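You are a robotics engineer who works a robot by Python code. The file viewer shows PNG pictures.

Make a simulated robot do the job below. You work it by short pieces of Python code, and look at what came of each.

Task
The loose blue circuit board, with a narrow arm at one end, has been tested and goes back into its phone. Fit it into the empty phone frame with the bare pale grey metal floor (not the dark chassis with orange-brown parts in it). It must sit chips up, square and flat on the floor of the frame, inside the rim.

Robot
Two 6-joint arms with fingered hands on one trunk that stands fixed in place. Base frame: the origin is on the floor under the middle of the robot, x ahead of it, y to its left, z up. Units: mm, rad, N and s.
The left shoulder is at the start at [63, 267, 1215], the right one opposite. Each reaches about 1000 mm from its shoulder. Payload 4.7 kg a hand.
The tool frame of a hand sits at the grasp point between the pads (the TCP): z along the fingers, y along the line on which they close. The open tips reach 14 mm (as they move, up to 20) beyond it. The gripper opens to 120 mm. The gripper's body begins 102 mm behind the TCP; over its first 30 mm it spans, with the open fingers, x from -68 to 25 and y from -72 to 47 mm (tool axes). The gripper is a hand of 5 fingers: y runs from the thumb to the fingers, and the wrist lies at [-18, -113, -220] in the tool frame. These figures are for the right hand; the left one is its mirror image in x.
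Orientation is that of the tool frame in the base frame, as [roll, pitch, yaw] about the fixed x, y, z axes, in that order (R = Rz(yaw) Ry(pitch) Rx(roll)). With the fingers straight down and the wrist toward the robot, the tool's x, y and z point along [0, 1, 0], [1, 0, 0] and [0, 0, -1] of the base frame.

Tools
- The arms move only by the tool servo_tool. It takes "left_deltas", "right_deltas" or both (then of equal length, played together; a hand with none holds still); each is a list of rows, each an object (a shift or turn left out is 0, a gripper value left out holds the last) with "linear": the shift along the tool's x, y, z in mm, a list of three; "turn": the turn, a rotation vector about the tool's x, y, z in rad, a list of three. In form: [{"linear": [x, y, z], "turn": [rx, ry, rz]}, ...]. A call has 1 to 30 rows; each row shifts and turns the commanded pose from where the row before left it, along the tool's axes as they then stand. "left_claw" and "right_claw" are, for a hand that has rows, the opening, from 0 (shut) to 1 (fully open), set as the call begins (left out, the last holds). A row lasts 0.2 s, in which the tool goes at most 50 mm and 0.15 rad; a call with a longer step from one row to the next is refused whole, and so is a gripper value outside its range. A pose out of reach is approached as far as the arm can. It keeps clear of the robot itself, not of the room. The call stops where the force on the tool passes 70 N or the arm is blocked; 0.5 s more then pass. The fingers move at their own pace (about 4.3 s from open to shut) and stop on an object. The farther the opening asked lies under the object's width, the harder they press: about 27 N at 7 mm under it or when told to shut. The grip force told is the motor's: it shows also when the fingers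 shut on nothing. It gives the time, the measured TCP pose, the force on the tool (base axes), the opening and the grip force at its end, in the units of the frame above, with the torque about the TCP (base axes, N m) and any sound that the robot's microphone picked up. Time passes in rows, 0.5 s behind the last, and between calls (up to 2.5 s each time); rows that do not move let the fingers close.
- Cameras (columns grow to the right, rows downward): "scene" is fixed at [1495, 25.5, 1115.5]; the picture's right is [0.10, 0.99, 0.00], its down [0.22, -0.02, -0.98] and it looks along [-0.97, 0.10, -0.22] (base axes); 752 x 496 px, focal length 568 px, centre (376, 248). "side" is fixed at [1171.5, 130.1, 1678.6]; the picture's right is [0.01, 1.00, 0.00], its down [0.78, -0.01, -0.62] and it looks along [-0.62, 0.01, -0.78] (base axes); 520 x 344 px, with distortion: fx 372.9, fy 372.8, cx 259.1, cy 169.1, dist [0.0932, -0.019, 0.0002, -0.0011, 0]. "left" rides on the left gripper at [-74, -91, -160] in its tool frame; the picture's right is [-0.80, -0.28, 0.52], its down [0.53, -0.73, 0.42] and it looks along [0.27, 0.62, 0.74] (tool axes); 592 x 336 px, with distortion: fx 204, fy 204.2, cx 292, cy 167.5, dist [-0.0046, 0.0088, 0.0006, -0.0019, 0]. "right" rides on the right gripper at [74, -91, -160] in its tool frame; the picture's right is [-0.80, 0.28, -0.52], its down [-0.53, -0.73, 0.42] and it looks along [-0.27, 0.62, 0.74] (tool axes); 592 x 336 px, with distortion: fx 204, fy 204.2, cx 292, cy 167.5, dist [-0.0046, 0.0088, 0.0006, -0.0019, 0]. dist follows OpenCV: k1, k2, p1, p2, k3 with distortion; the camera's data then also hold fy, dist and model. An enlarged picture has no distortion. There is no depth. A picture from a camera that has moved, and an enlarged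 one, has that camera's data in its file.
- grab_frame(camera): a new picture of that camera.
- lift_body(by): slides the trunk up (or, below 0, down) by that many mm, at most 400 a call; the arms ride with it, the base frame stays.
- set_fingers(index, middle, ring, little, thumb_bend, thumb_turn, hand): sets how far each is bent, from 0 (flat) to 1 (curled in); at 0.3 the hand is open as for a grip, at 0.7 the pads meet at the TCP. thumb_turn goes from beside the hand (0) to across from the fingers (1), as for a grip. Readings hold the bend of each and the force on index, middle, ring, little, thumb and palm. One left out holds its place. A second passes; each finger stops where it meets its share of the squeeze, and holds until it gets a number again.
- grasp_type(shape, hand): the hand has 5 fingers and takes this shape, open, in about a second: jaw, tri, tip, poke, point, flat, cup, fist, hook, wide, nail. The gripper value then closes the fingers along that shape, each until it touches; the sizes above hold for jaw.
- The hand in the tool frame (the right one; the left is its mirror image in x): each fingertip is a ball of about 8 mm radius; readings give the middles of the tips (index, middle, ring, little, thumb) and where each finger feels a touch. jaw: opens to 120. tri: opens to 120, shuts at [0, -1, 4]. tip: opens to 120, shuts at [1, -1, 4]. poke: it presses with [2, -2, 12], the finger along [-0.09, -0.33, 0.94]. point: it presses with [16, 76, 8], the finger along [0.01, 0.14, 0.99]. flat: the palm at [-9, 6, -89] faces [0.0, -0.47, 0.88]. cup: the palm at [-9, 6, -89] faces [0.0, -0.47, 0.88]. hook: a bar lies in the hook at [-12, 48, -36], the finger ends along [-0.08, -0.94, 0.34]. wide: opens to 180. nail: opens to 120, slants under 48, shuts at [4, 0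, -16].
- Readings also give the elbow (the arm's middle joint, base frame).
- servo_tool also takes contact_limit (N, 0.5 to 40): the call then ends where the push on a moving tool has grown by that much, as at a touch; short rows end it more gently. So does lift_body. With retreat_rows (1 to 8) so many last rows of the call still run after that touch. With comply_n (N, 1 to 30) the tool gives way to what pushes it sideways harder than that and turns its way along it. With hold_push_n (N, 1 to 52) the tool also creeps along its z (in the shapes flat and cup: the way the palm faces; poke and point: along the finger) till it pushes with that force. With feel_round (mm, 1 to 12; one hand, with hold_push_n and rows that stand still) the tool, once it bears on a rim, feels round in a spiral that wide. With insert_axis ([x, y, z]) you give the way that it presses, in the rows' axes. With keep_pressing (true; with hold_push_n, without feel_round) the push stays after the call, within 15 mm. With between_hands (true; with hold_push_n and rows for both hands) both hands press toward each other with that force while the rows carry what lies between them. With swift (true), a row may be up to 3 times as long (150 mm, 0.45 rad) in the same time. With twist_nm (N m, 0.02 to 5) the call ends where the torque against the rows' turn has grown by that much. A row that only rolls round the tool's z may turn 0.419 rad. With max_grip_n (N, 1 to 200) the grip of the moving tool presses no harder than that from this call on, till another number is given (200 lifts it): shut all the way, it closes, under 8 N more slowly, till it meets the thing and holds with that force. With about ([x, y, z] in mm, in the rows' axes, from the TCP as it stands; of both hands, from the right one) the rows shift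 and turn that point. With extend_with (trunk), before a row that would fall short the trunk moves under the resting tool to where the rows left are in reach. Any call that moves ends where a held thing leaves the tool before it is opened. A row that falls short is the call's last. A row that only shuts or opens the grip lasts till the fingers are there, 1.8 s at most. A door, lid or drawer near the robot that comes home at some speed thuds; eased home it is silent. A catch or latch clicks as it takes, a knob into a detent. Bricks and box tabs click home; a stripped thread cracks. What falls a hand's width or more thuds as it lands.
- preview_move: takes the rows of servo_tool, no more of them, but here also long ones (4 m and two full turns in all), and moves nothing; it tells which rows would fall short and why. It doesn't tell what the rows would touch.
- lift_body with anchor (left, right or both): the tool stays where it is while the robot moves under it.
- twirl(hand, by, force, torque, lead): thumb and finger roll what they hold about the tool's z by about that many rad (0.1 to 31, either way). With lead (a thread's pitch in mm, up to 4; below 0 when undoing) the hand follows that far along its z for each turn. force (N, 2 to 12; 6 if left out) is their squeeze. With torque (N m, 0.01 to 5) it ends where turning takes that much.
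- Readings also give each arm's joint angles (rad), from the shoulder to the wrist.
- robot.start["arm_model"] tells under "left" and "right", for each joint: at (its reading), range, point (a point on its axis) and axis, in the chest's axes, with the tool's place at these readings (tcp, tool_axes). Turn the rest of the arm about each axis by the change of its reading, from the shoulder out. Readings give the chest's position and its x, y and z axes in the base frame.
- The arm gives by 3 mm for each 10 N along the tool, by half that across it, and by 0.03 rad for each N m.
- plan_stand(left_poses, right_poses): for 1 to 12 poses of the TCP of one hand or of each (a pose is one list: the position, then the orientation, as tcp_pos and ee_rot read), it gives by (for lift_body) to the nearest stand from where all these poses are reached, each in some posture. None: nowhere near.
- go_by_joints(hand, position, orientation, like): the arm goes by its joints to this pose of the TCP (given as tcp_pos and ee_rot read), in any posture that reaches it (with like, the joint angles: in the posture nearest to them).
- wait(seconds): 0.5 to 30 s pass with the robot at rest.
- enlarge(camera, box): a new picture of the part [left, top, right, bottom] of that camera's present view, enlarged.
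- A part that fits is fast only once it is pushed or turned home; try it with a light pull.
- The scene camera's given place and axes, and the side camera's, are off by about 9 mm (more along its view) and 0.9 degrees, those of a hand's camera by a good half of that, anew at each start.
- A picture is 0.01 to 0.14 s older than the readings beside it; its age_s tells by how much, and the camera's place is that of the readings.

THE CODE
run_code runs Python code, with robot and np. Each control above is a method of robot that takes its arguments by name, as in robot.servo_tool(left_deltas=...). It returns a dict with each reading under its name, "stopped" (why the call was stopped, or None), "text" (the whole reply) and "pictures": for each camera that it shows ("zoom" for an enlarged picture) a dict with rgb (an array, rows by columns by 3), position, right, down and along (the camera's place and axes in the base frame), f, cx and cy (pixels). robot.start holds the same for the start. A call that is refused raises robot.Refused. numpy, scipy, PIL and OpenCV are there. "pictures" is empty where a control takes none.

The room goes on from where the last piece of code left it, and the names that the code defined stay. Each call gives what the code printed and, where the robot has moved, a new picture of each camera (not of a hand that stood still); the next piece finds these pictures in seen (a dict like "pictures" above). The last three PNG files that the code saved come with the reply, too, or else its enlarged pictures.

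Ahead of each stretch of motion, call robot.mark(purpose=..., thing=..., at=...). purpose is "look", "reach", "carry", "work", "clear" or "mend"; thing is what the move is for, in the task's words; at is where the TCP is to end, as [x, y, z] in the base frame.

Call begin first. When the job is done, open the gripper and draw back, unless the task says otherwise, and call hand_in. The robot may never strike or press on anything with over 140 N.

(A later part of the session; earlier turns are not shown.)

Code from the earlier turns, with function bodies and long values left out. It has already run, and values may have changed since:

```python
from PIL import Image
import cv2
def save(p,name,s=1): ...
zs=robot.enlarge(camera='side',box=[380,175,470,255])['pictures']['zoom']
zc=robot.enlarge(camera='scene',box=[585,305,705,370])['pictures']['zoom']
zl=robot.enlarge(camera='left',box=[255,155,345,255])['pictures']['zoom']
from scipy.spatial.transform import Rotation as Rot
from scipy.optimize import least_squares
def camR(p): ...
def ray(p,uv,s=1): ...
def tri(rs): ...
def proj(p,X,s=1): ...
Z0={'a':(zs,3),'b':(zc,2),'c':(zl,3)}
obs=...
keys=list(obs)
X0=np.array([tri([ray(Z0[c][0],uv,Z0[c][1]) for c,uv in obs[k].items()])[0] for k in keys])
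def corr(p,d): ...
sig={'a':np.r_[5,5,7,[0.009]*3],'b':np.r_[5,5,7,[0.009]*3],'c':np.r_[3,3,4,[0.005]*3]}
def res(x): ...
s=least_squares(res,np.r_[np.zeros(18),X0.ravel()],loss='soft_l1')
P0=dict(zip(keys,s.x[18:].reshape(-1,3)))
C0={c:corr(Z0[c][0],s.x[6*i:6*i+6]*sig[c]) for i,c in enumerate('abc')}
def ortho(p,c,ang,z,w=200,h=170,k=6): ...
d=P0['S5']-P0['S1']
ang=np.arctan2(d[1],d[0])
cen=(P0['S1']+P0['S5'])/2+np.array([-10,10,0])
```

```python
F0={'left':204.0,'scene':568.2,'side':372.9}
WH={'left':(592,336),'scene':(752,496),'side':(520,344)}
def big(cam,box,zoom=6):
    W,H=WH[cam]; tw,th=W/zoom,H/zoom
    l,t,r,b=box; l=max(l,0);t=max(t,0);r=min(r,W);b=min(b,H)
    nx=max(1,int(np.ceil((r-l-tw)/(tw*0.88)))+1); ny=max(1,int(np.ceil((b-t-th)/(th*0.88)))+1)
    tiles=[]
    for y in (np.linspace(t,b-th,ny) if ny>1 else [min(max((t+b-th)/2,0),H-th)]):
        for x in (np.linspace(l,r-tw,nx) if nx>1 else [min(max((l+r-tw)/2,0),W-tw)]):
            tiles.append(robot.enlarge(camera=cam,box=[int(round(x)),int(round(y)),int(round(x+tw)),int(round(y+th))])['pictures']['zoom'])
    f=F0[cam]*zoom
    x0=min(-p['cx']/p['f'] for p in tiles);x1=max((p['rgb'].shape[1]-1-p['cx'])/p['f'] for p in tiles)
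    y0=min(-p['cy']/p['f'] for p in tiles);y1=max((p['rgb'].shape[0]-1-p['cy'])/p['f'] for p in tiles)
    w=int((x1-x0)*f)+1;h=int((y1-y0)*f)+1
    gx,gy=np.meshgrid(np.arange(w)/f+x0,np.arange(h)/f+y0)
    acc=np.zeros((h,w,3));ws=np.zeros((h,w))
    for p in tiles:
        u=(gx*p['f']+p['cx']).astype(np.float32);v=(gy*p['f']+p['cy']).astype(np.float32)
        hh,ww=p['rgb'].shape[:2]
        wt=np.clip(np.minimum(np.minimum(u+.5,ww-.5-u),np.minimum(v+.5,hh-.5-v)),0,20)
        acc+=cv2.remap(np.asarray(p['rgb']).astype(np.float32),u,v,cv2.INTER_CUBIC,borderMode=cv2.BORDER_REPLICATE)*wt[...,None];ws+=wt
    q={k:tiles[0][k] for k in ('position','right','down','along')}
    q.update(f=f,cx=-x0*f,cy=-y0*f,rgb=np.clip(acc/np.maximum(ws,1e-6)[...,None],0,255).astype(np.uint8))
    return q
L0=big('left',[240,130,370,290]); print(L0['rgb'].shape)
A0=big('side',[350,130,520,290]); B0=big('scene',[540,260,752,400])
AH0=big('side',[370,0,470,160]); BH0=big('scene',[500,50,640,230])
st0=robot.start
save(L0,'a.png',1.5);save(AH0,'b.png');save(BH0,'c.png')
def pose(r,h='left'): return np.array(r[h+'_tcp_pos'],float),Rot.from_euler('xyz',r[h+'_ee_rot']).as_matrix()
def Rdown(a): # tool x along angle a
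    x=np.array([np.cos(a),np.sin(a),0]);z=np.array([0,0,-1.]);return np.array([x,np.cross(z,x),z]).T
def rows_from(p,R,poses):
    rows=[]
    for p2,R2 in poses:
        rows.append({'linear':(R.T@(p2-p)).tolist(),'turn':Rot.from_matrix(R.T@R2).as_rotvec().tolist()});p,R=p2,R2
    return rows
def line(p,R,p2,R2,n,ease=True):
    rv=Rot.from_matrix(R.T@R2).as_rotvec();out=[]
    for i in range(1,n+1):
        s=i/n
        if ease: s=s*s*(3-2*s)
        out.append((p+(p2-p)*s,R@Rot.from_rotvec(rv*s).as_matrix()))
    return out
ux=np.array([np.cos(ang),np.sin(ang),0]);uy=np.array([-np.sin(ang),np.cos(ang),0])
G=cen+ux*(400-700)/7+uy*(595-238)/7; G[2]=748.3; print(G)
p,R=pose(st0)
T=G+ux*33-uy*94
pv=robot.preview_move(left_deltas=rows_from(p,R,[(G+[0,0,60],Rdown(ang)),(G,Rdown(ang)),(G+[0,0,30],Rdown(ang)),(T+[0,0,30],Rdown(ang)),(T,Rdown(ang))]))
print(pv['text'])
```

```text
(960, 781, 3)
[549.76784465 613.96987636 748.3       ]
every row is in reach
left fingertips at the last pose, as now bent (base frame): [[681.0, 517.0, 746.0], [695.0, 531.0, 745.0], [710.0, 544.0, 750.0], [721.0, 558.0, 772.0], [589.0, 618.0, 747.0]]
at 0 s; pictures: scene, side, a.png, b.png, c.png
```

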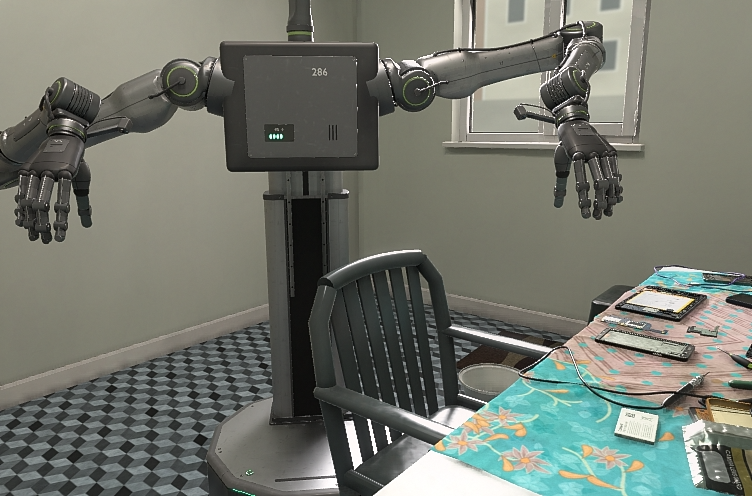

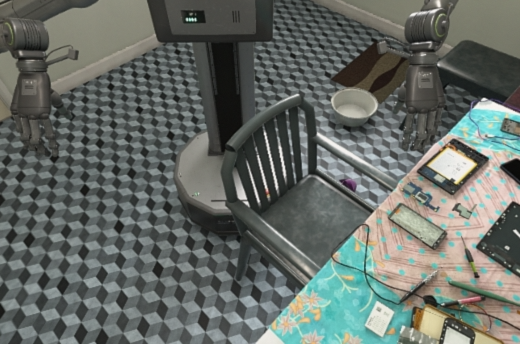

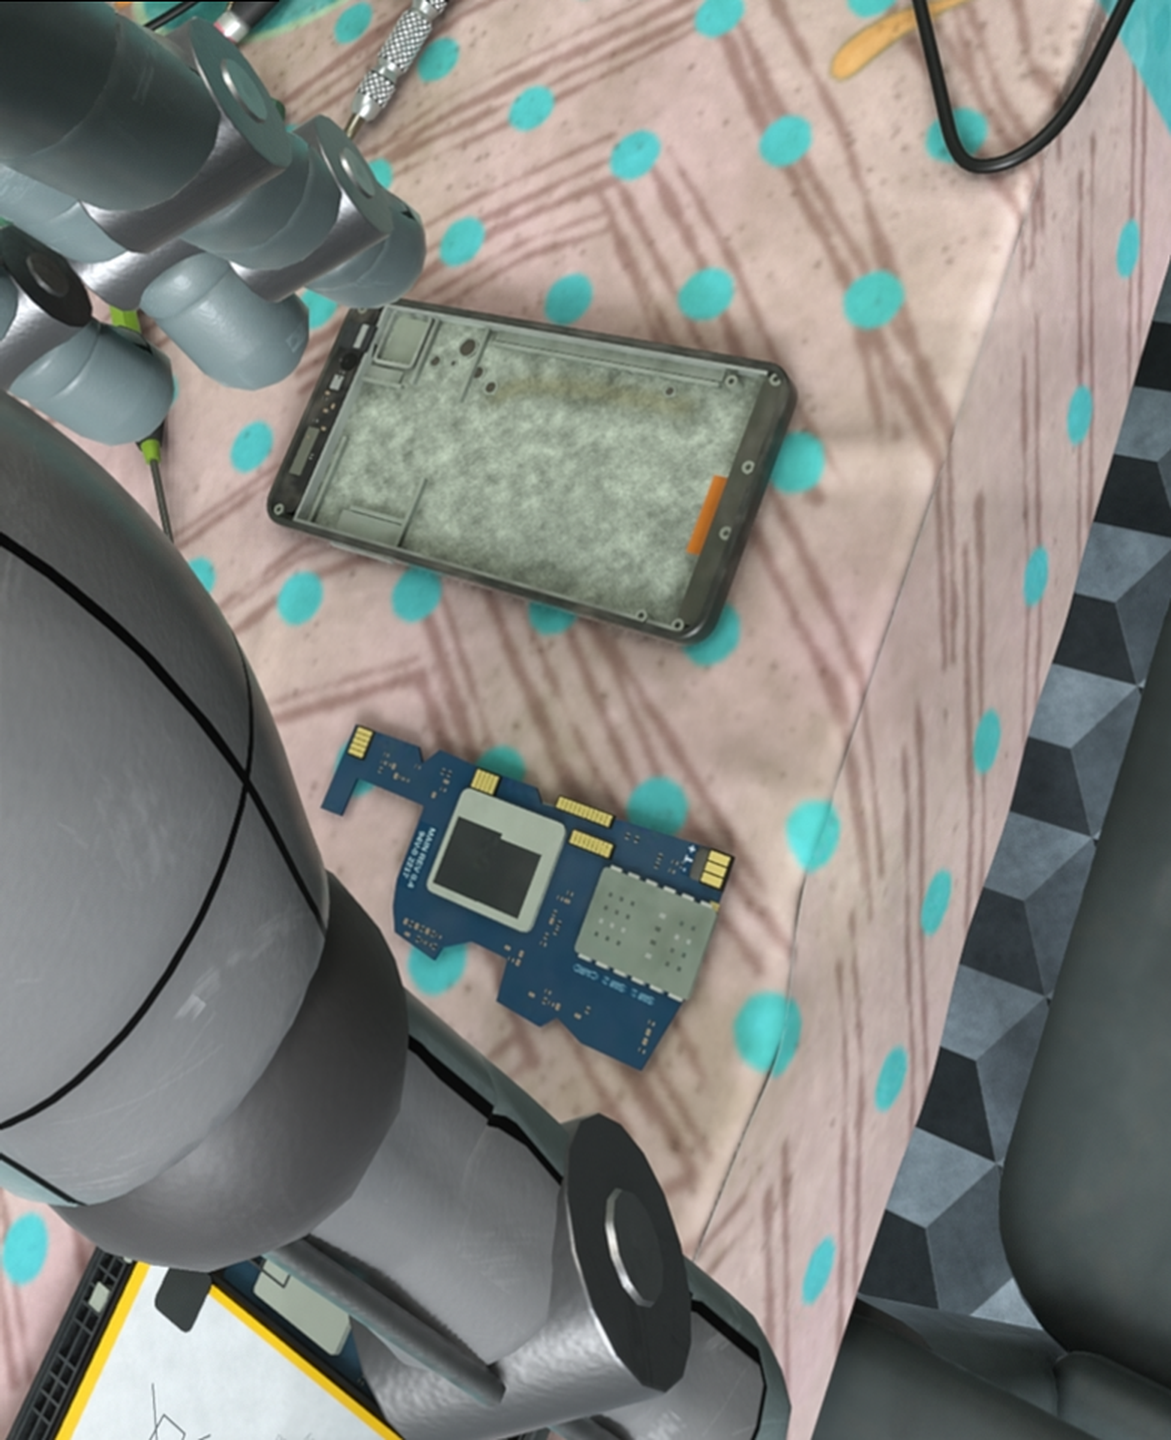

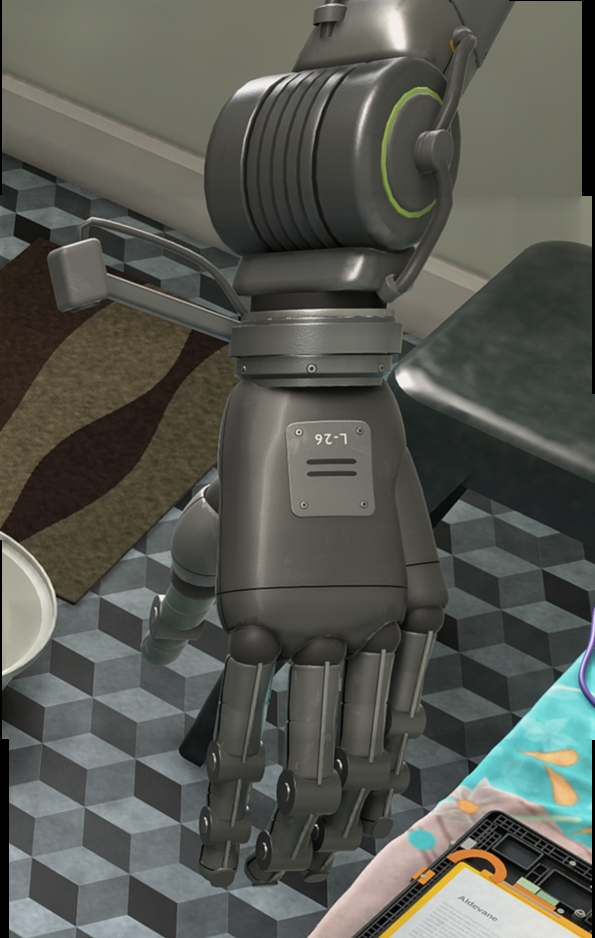

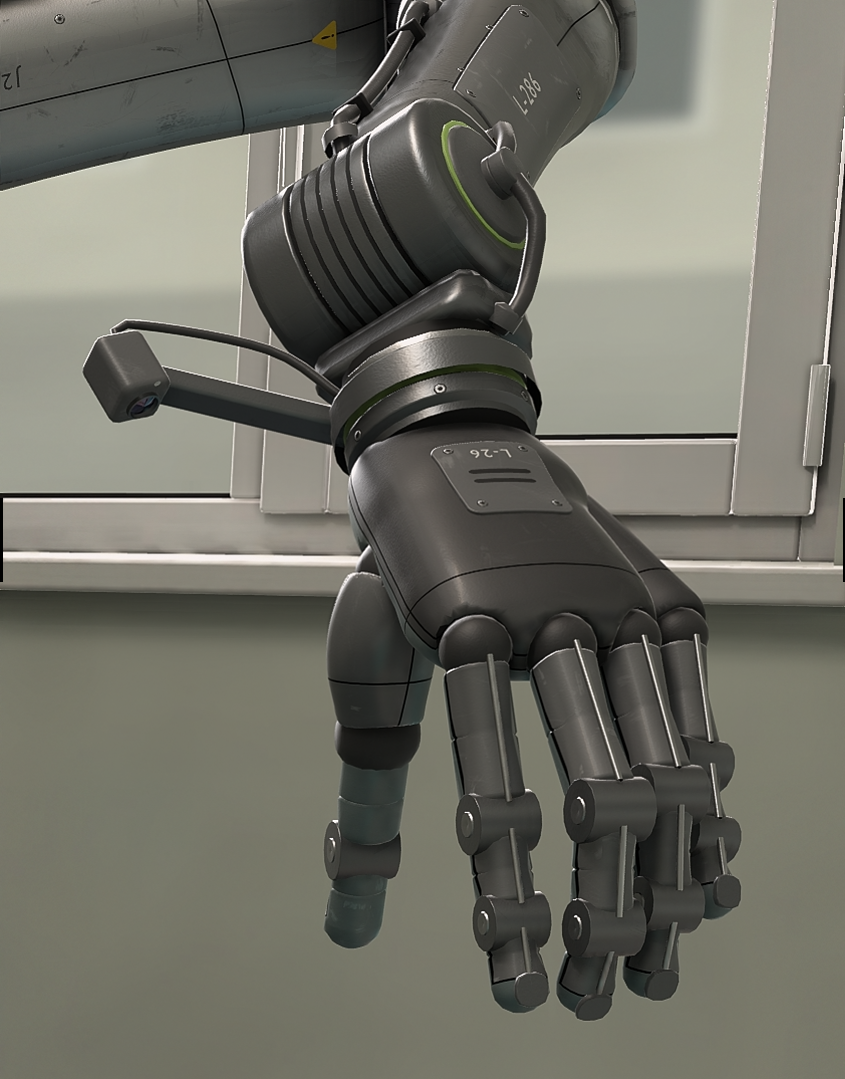

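```python
def show(r):
    print('stopped:',r['stopped'])
    print('\n'.join(l for l in r['text'].split('\n') if not l.startswith('right') and not l.startswith('chest')))
robot.mark(purpose='reach',thing='blue circuit board',at=(G+[0,0,45]).tolist())
r=robot.grasp_type(shape='nail',hand='left'); show(r)
p,R=pose(r)
r=robot.servo_tool(left_deltas=rows_from(p,R,line(p,R,G+[0,0,45],Rdown(ang),14)),left_claw=0.40); show(r)
st1=r
```

```text
stopped: None
t: 0.9
left_tcp_pos: [466.1, 516.6, 964.0]
left_ee_rot: [-3.141, -0.002, 1.571]
left_wrist_force: [0.6, -0.5, -0.7]
left_moment: [0.01, -0.03, 0.02]
left_width: 114.4
left_grasp_force: 0.0
left_shape: nail
left_bend: [0.3, 0.9, 0.94, 0.92, 0.31, 0.97]
left_finger forces: [0.1, 0.0, 0.1, 0.0, 0.0, 0.0]
left_fingertips: [[-1.0, 68.1, 3.1], [11.1, -4.2, -49.8], [29.7, -7.3, -64.1], [43.0, -10.8, -66.4], [-0.7, -68.2, 1.6]]
left_joint angles: [-0.3, 1.805, 0.0, 2.25, 1.019, -0.726, 0.956]
left_elbow: [87.8, 683.6, 1305.8]
trunk travel left (down, up): [-691.0, 249.0]
stopped: None
t: 5.0
left_tcp_pos: [548.1, 612.4, 795.3]
left_ee_rot: [3.14, 0.002, 0.783]
left_wrist_force: [-0.3, -0.2, -0.6]
left_moment: [0.01, -0.03, -0.01]
left_width: 48.3
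left_grasp_force: 0.1
left_shape: nail
left_bend: [0.63, 0.93, 0.95, 0.96, 0.42, 1.0]
left_finger forces: [0.0, 0.1, 0.0, 0.0, 0.0, 0.0]
left_fingertips: [[-0.7, 32.6, -15.5], [11.0, -3.6, -56.7], [28.5, -8.7, -65.8], [44.0, -10.1, -73.7], [-2.0, -33.9, -17.0]]
left_joint angles: [0.171, 1.058, 0.0, 1.363, 1.573, -1.246, -0.993]
left_elbow: [158.0, 633.8, 1013.5]
left joints allow a turn about the tool's z of: [1.047, -2.269]
trunk travel left (down, up): [-691.0, 249.0]
at 5 s; pictures: scene, left, side
```

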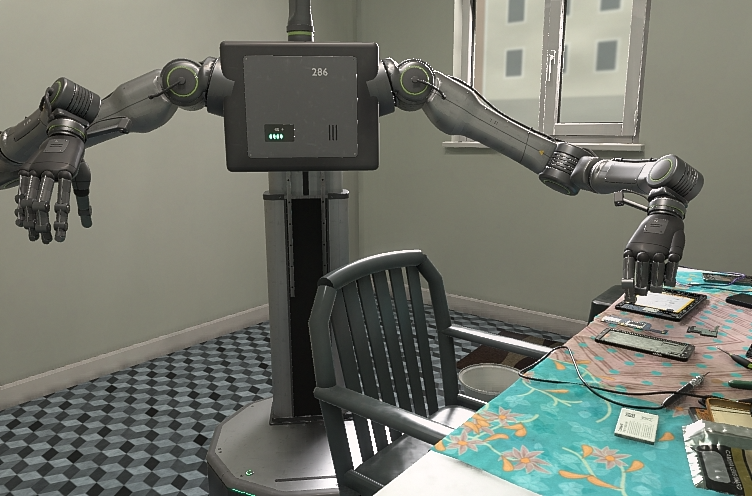

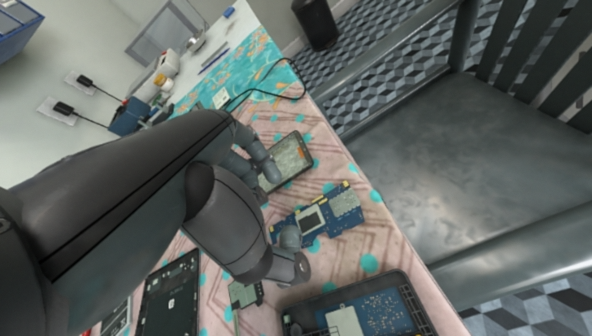

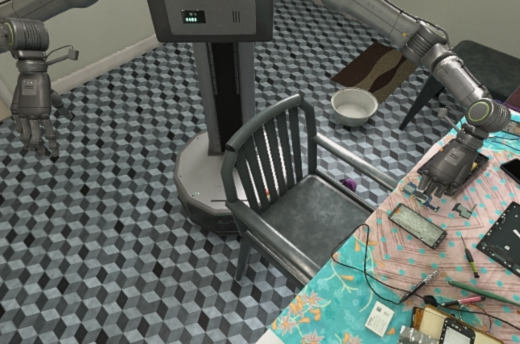

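```python
L1=big('left',[235,110,400,295]); A1=big('side',[380,80,520,260]); B1=big('scene',[585,170,725,375])
save(L1,'a.png',1.4);save(A1,'b.png',1.3);save(B1,'c.png',1.2)
g=robot.grab_frame(camera='left');print(g.keys());print(g['text'])
print({k:v for k,v in L1.items() if k!='rgb'},L1['rgb'].shape)
for st,L in ((st0,L0),(st1,L1)):
    p,R=pose(st);print(R.T@(L['position']-p),(R.T@camR(L)).T.round(4))
```

```text
dict_keys(['stopped', 'text', 'taken', 'pictures'])
taken
{'position': array([432.6, 626.6, 954.9]), 'right': array([-0.7661, -0.3701, -0.5254]), 'down': array([-0.138 ,  0.8932, -0.428 ]), 'along': array([ 0.6277, -0.2554, -0.7353]), 'f': 1224.0, 'cx': 341.85957132298597, 'cy': 345.9700214132762} (1111, 992, 3)
[ -73.04040839  -88.96302402 -159.693704  ] [[-0.8055 -0.279   0.5229]
 [ 0.5304 -0.733   0.4259]
 [ 0.2644  0.6204  0.7384]]
[ -72.16870659  -91.28563158 -159.60157034] [[-0.8031 -0.2789  0.5266]
 [ 0.5331 -0.7311  0.4258]
 [ 0.2662  0.6227  0.7358]]
at 5 s; pictures: a.png, b.png, c.png
```

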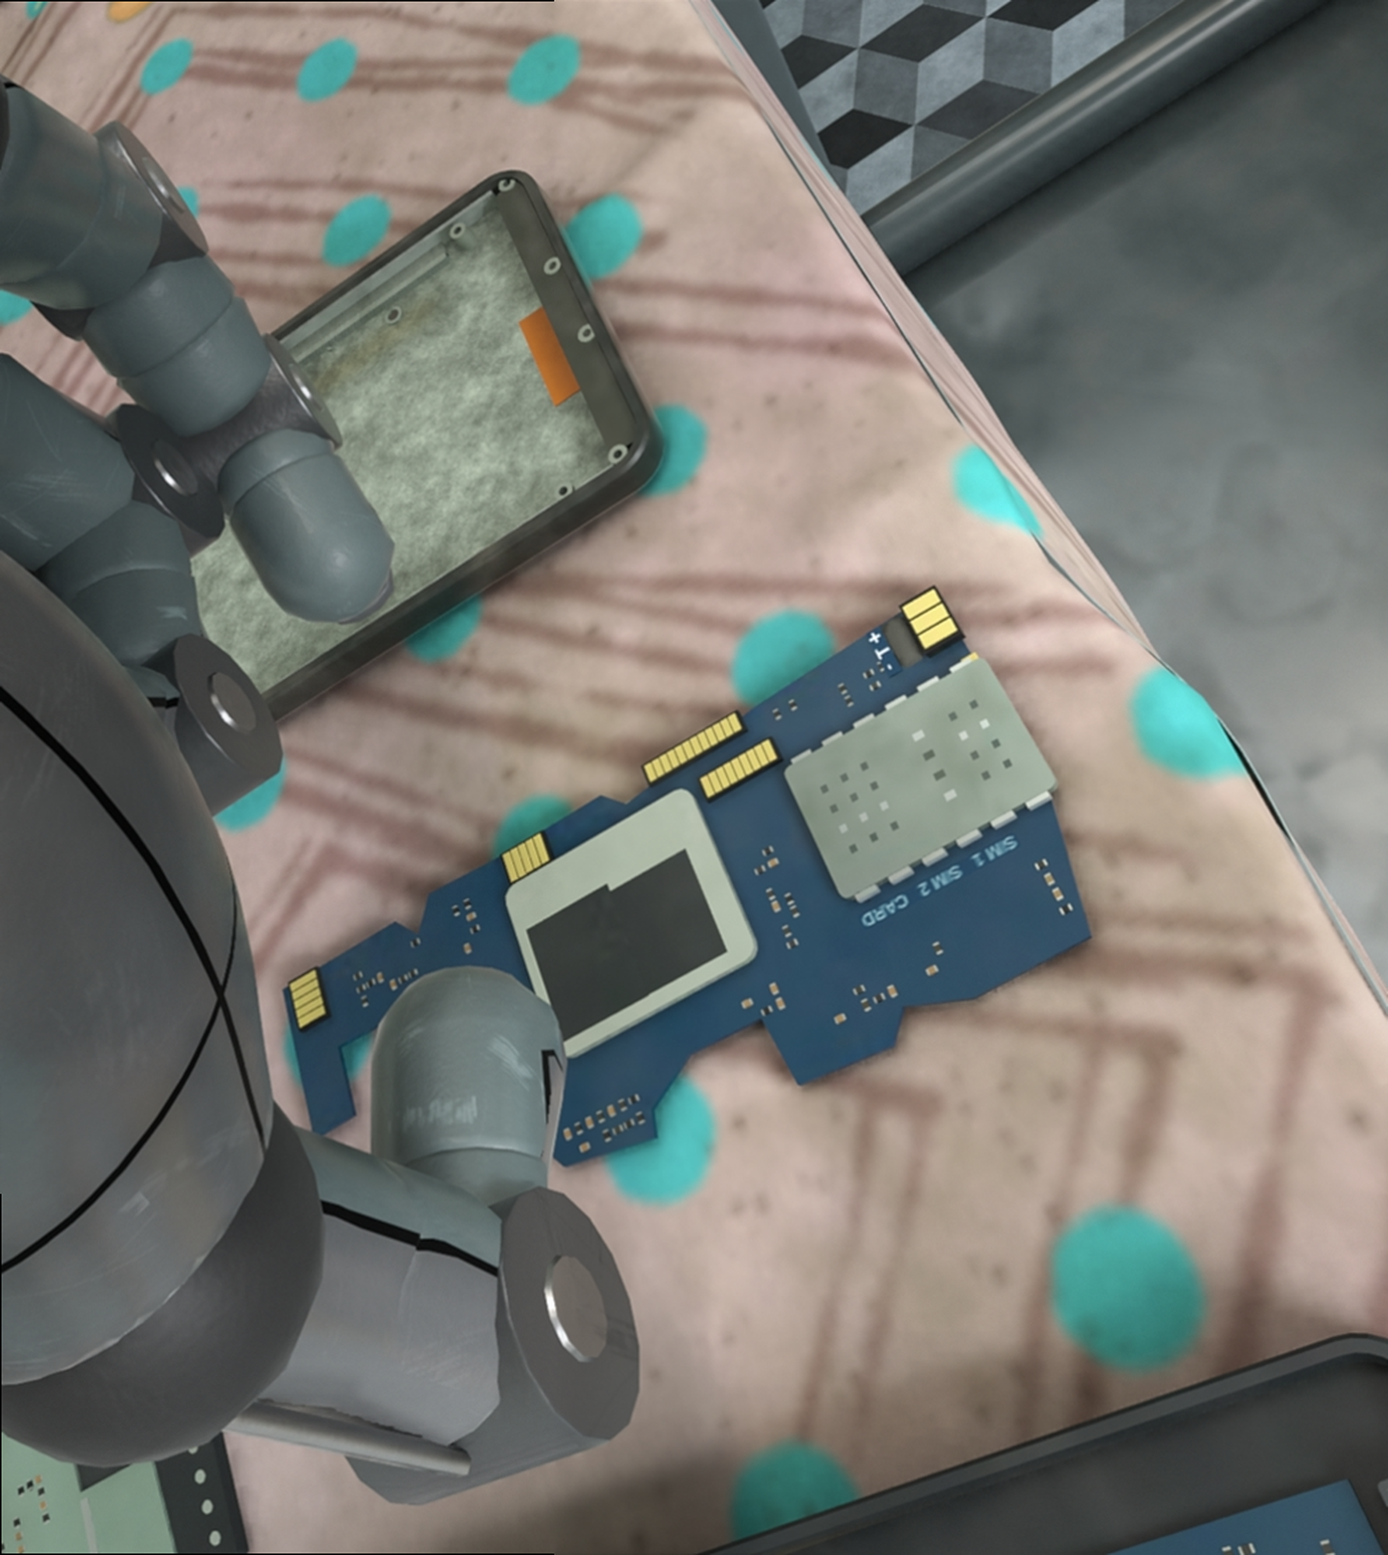

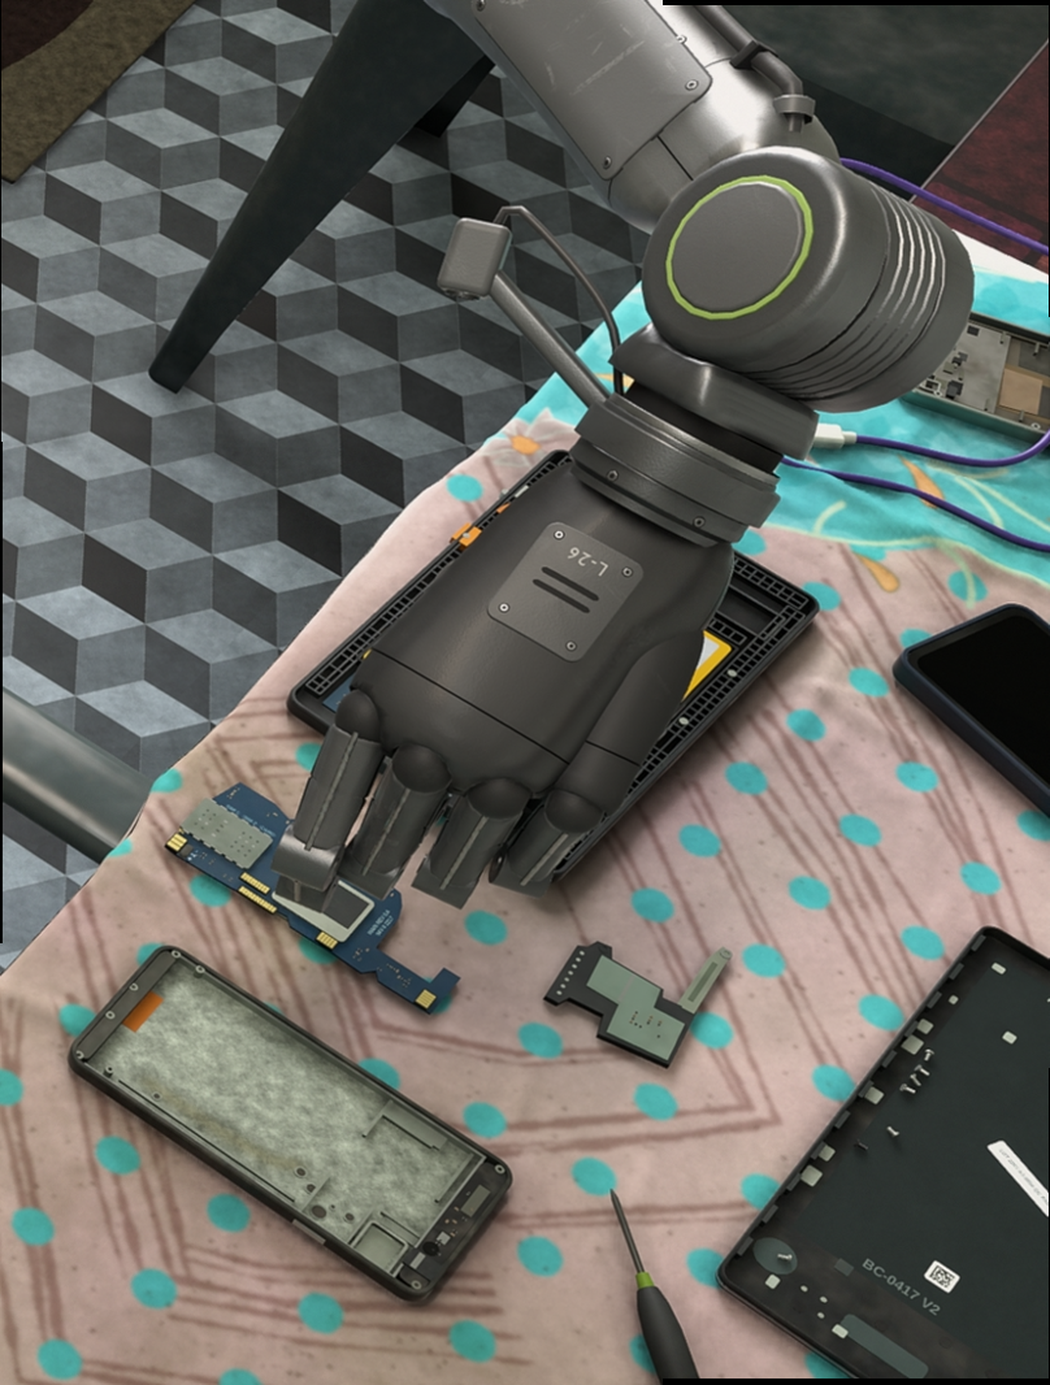

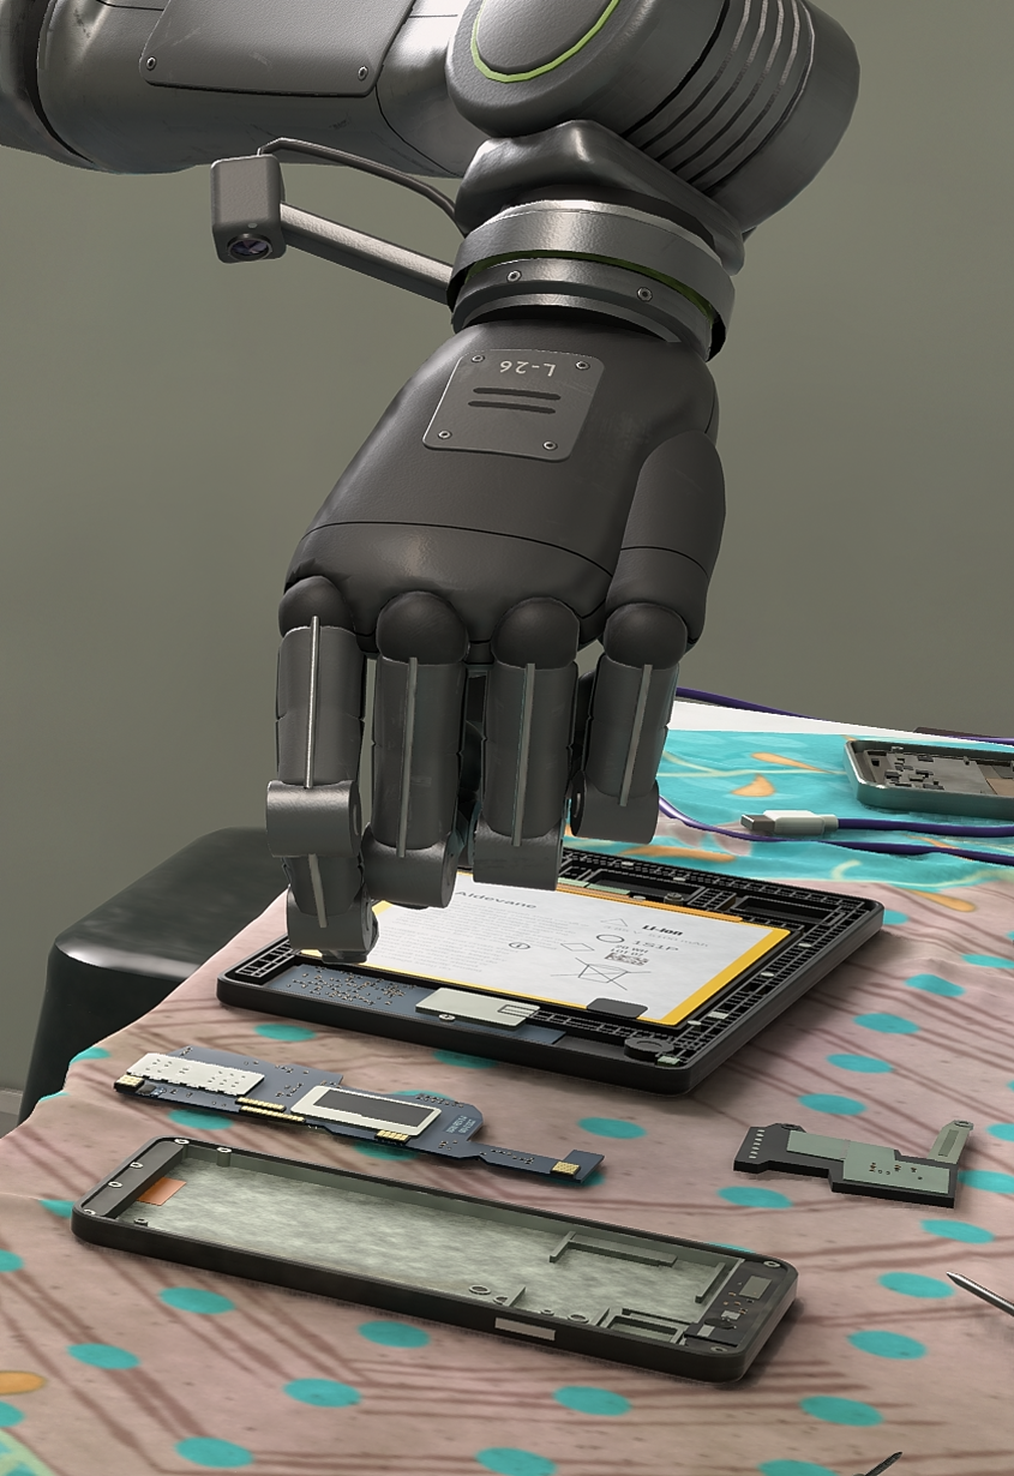

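```python
RC0=np.array([[-0.8043,-0.279,0.5247],[0.5317,-0.732,0.4258],[0.2653,0.6215,0.7371]]).T
u_,s_,vt_=np.linalg.svd(RC0);RC0=u_@vt_; TC0=np.array([-73.7,-90.8,-159.8])
# views: name -> (picture, scale, camera, state index, observations)
states=[st0,st1]; Ls=[L0,L1]
V={}
for c,cam in zip('abc',('side','scene','left')):
    V[c]=(Z0[c][0],Z0[c][1],cam,0,{k:o[c] for k,o in obs.items() if c in o})
V['L0']=(L0,1.5,'left',0,dict(S1=(678,624),S2=(725,533),S3=(747,467),S4=(774,379),S5=(278,509),S6=(362,311),S7=(641,615),G1=(360,742),G2=(715,868),G3=(484,782),B1=(642,1070),B2=(321,806),H1=(490,386),D1=(706,293),D2=(568,298),D3=(874,299),D4=(251,447),H2=(669,391),H3=(730,381),B3=(497,1000),B4=(436,960),C1=(542,854),C2=(518,918),C3=(463,818)))
V['L1']=(L1,1.4,'left',1,dict(S1=(617,453),S2=(586,333),S3=(551,266),S4=(506,185),S7=(564,491),G1=(308,998),G2=(930,618),G3=(526,857),B1=(1090,936),D1=(356,230),D3=(544,69),H2=(393,315),H3=(458,230),O1=(558,405),O2=(519,321),B3=(800,1084),B4=(656,1137),C1=(686,849),C2=(726,951),C3=(527,930)))
V['A1']=(A1,1.3,'side',1,dict(P1=(559,534),P2=(627,572),P3=(504,607),P4=(571,646),S1=(176,954),S2=(133,987),S3=(110,1014),S5=(500,1168),S6=(415,1284),G1=(426,999),G2=(176,842),G3=(326,940)))
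V['B1']=(B1,1.2,'scene',1,dict(P1=(477,358),P2=(582,365),P3=(444,434),P4=(549,445),S1=(181,1141),S2=(136,1165),S3=(115,1184),S5=(772,1263),S6=(718,1349),G1=(565,1167),G2=(129,1080),G3=(393,1135)))
V['AH0']=(AH0,1,'side',0,dict(P1=(299,432),P2=(359,430),P3=(303,505),P4=(362,504)))
V['BH0']=(BH0,1,'scene',0,dict(P1=(448,451),P2=(523,452),P3=(482,502),P4=(557,503)))
tipobs=[('L1',0,(328,556)),('L1',4,(466,1060))]
def BA(usetips=True,verbose=True):
    ks=sorted({k for v in V.values() for k in v[4]})
    X=[]
    for k in ks:
        if k[0]=='P':
            Xw=tri([ray(v[0],v[4][k],v[1]) for v in V.values() if k in v[4] and v[3]==0])[0];p,R=pose(st0);X.append(R.T@(Xw-p))
        else: X.append(tri([ray(v[0],v[4][k],v[1]) for v in V.values() if k in v[4]])[0])
    n=len(states)
    def unpack(x):
        ps=[]
        for i,st in enumerate(states):
            p,R=pose(st);d=x[18+6*i:24+6*i];ps.append((p+d[:3],R@Rot.from_rotvec(d[3:]*0.001).as_matrix()))
        dm=x[12:18]*sig['c'];tc=TC0+RC0@dm[:3];rc=RC0@Rot.from_rotvec(dm[3:]).as_matrix()
        C={}
        for nme,v in V.items():
            if v[2]=='left':
                p,R=ps[v[3]];q=dict(v[0]);q['position']=p+R@tc;q['right'],q['down'],q['along']=(R@rc).T;C[nme]=q
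            else: C[nme]=corr(v[0],(x[0:6] if v[2]=='side' else x[6:12])*sig['a'])
        return ps,C,dict(zip(ks,x[18+6*n:].reshape(-1,3))),tc,rc
    def f(x):
        ps,C,P,tc,rc=unpack(x);r=list(x[:18])
        for i,(p,R) in enumerate(ps):
            d=x[18+6*i:24+6*i];r+=list(d[:3]/0.8)+list(d[3:]/2.0)
            r+=list((p+R@TC0-Ls[i]['position'])/0.8)+list(Rot.from_matrix((R@RC0).T@camR(Ls[i])).as_rotvec()/0.002)
        for nme,v in V.items():
            p,R=ps[v[3]]
            Xs=np.array([p+R@P[k] if k[0]=='P' else P[k] for k in v[4]])
            r+=list(((proj(C[nme],Xs,v[1])-np.array(list(v[4].values())))/1.2).ravel())
        if usetips:
            for nme,i,uv in tipobs:
                v=V[nme];p,R=ps[v[3]];r+=list((proj(C[nme],p+R@np.array(states[v[3]]['left_fingertips'][i]),v[1])[0]-uv)/7)
        return np.array(r)
    s=least_squares(f,np.r_[np.zeros(18+6*n),np.ravel(X)],loss='soft_l1',f_scale=2)
    ps,C,P,tc,rc=unpack(s.x)
    if verbose:
        print(s.x[:18].reshape(3,6).round(2),'\n',s.fun[18:18+12*n].reshape(n,12).round(1),s.fun[18+12*n:].std(),np.abs(s.fun[18+12*n:]).max())
        for nme,i,uv in tipobs:
            v=V[nme];p,R=ps[v[3]];print('tip',proj(C[nme],p+R@np.array(states[v[3]]['left_fingertips'][i]),v[1])[0].round(),uv)
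        print([p.round(1) for p,R in ps]); print({k:P[k].round(1).tolist() for k in ks})
    return ps,C,P,tc,rc,s.x
BA(False)
ps,C,P,tc,rc,xs=BA(True)
```

```text
[[ 0.5  -0.07 -0.8   0.01 -0.45  0.87]
 [ 0.37  0.53  0.45  1.31  0.57  0.61]
 [ 0.64  0.25 -1.   -0.34  0.4   0.36]] 
 [[ 1.   0.  -0.3  0.4 -0.8  0.2 -1.2 -0.4  0.  -0.5 -0.  -0.4]
 [ 0.6  1.1  0.1 -0.2  0.6 -0.1 -0.5 -0.8  0.2  0.5 -0.3  0.4]] 0.5309371117675588 2.262095366647685
tip [315. 558.] (328, 556)
tip [ 471. 1073.] (466, 1060)
[array([467. , 516.6, 964. ]), array([548.6, 613.3, 795.4])]
{'B1': [490.2, 597.2, 752.0], 'B2': [583.5, 655.9, 752.7], 'B3': [518.1, 624.8, 752.0], 'B4': [534.1, 637.3, 751.4], 'C1': [542.9, 602.2, 753.3], 'C2': [532.3, 613.0, 753.5], 'C3': [561.9, 619.4, 752.7], 'D1': [655.7, 509.9, 750.0], 'D2': [679.5, 543.8, 749.8], 'D3': [626.6, 474.0, 750.1], 'D4': [698.5, 649.2, 750.3], 'D5': [559.9, 673.8, 750.4], 'G1': [593.2, 639.6, 753.4], 'G2': [520.1, 564.2, 754.0], 'G3': [566.3, 610.3, 753.4], 'H1': [665.8, 572.4, 753.8], 'H2': [633.6, 528.7, 753.6], 'H3': [623.6, 512.9, 757.3], 'O1': [591.6, 541.4, 753.4], 'O2': [605.7, 527.6, 753.5], 'P1': [3.1, -26.4, -151.3], 'P2': [27.3, -26.1, -151.6], 'P3': [3.0, -0.4, -135.6], 'P4': [27.1, -0.4, -135.3], 'S1': [574.2, 549.4, 757.3], 'S2': [588.5, 530.1, 757.1], 'S3': [600.6, 518.5, 757.2], 'S4': [617.5, 503.2, 757.0], 'S5': [667.7, 642.1, 757.4], 'S6': [712.0, 598.9, 757.0], 'S7': [580.9, 556.9, 757.2]}
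[[ 0.42 -0.22 -1.07 -0.01 -0.44  0.72]
 [ 0.44  0.36  0.24  1.28  0.49  0.49]
 [ 0.63  0.36 -1.41 -0.43  0.17  0.31]] 
 [[ 1.2  0.2 -0.2  0.3 -0.7  0.2 -1.  -0.3  0.1 -0.5  0.1 -0.4]
 [ 0.5  0.9 -0.  -0.   0.6 -0.  -0.6 -1.   0.1  0.6 -0.4  0.4]] 0.5396877727138405 2.273846178523371
tip [318. 554.] (328, 556)
tip [ 473. 1063.] (466, 1060)
[array([467.2, 516.8, 964.1]), array([548.5, 613.1, 795.3])]
{'B1': [489.3, 597.9, 752.7], 'B2': [582.7, 656.7, 753.5], 'B3': [517.3, 625.5, 752.7], 'B4': [533.3, 638.1, 752.1], 'C1': [542.1, 602.9, 753.9], 'C2': [531.5, 613.7, 754.1], 'C3': [561.2, 620.1, 753.4], 'D1': [655.2, 510.5, 750.6], 'D2': [679.0, 544.5, 750.5], 'D3': [626.1, 474.5, 750.8], 'D4': [698.0, 650.1, 751.1], 'D5': [559.1, 674.6, 751.2], 'G1': [592.5, 640.4, 754.1], 'G2': [519.3, 564.8, 754.7], 'G3': [565.5, 611.0, 754.1], 'H1': [665.2, 573.1, 754.6], 'H2': [633.0, 529.3, 754.3], 'H3': [623.0, 513.5, 758.0], 'O1': [591.0, 542.0, 754.0], 'O2': [605.1, 528.2, 754.2], 'P1': [3.0, -27.4, -152.5], 'P2': [27.3, -27.2, -152.8], 'P3': [3.0, -1.4, -136.7], 'P4': [27.1, -1.4, -136.5], 'S1': [573.5, 550.0, 758.0], 'S2': [587.8, 530.6, 757.8], 'S3': [600.0, 519.0, 757.9], 'S4': [616.9, 503.7, 757.7], 'S5': [667.1, 642.9, 758.2], 'S6': [711.5, 599.7, 757.8], 'S7': [580.3, 557.5, 757.9]}
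at 5 s; pictures: none, as the robot has not moved
```

```python
O=np.array([600.,580.,0]); ang=np.radians(45.0)
ux=np.array([np.cos(ang),np.sin(ang),0]);uy=np.array([-np.sin(ang),np.cos(ang),0]);uz=np.array([0,0,1.])
def W(u,v,z): return O+ux*u+uy*v+uz*z
def UV(X): X=np.asarray(X)-O; return np.stack([X@ux,X@uy,X@uz],-1)
def gortho(p,u,v,z,w,h,k,step=10):
    im=ortho(p,W(u,v,0),ang,z,w,h,k).copy(); ov=im.copy()
    for a in range(int(np.ceil((u-w/2)/step))*step,int(u+w/2)+1,step):
        x=int(round((a-u)*k+w*k/2));cv2.line(ov,(x,0),(x,h*k),(255,255,0),1);cv2.putText(im,str(a),(x+2,14),0,.5,(255,0,0),2);cv2.putText(ov,str(a),(x+2,14),0,.5,(255,0,0),2)
    for a in range(int(np.ceil((v-h/2)/step))*step,int(v+h/2)+1,step):
        y=int(round(-(a-v)*k+h*k/2));cv2.line(ov,(0,y),(w*k,y),(255,255,0),1);cv2.putText(im,str(a),(2,y-2),0,.5,(255,0,0),2);cv2.putText(ov,str(a),(2,y-2),0,.5,(255,0,0),2)
    return cv2.addWeighted(im,.65,ov,.35,0)
print({k:UV(P[k]).round(1).tolist() for k in P if k[0]!='P'})
Image.fromarray(np.vstack([gortho(C['L1'],-15,58,752.6,130,64,11),gortho(C['L0'],-15,58,752.6,130,64,11)])).save('a.png')
Image.fromarray(np.vstack([gortho(C['L0'],26,-32,754,150,80,10),gortho(C['A1'],26,-32,754,150,80,10)])).save('b.png')
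Image.fromarray(np.vstack([gortho(C['L0'],26,-32,758,150,80,10),gortho(C['B1'],26,-32,754,150,80,10)])).save('c.png')
```

```text
{'B1': [-65.6, 90.9, 752.7], 'B2': [42.0, 66.4, 753.5], 'B3': [-26.3, 90.7, 752.7], 'B4': [-6.1, 88.2, 752.1], 'C1': [-24.7, 57.2, 753.9], 'C2': [-24.6, 72.3, 754.1], 'C3': [0.9, 55.8, 753.4], 'D1': [-10.1, -88.2, 750.6], 'D2': [30.8, -80.9, 750.5], 'D3': [-56.1, -93.0, 750.8], 'D4': [118.8, -19.7, 751.1], 'D5': [38.0, 95.9, 751.2], 'G1': [37.4, 48.0, 754.1], 'G2': [-67.8, 46.4, 754.7], 'G3': [-2.5, 46.3, 754.1], 'H1': [41.2, -51.0, 754.6], 'H2': [-12.5, -59.2, 754.3], 'H3': [-30.7, -63.3, 758.0], 'O1': [-33.2, -20.5, 754.0], 'O2': [-33.0, -40.2, 754.2], 'S1': [-40.0, -2.4, 758.0], 'S2': [-43.5, -26.3, 757.8], 'S3': [-43.1, -43.1, 757.9], 'S4': [-41.9, -65.9, 757.7], 'S5': [92.0, -3.0, 758.2], 'S6': [92.8, -64.9, 757.8], 'S7': [-29.9, -1.9, 757.9]}
at 5 s; pictures: a.png, b.png, c.png
```

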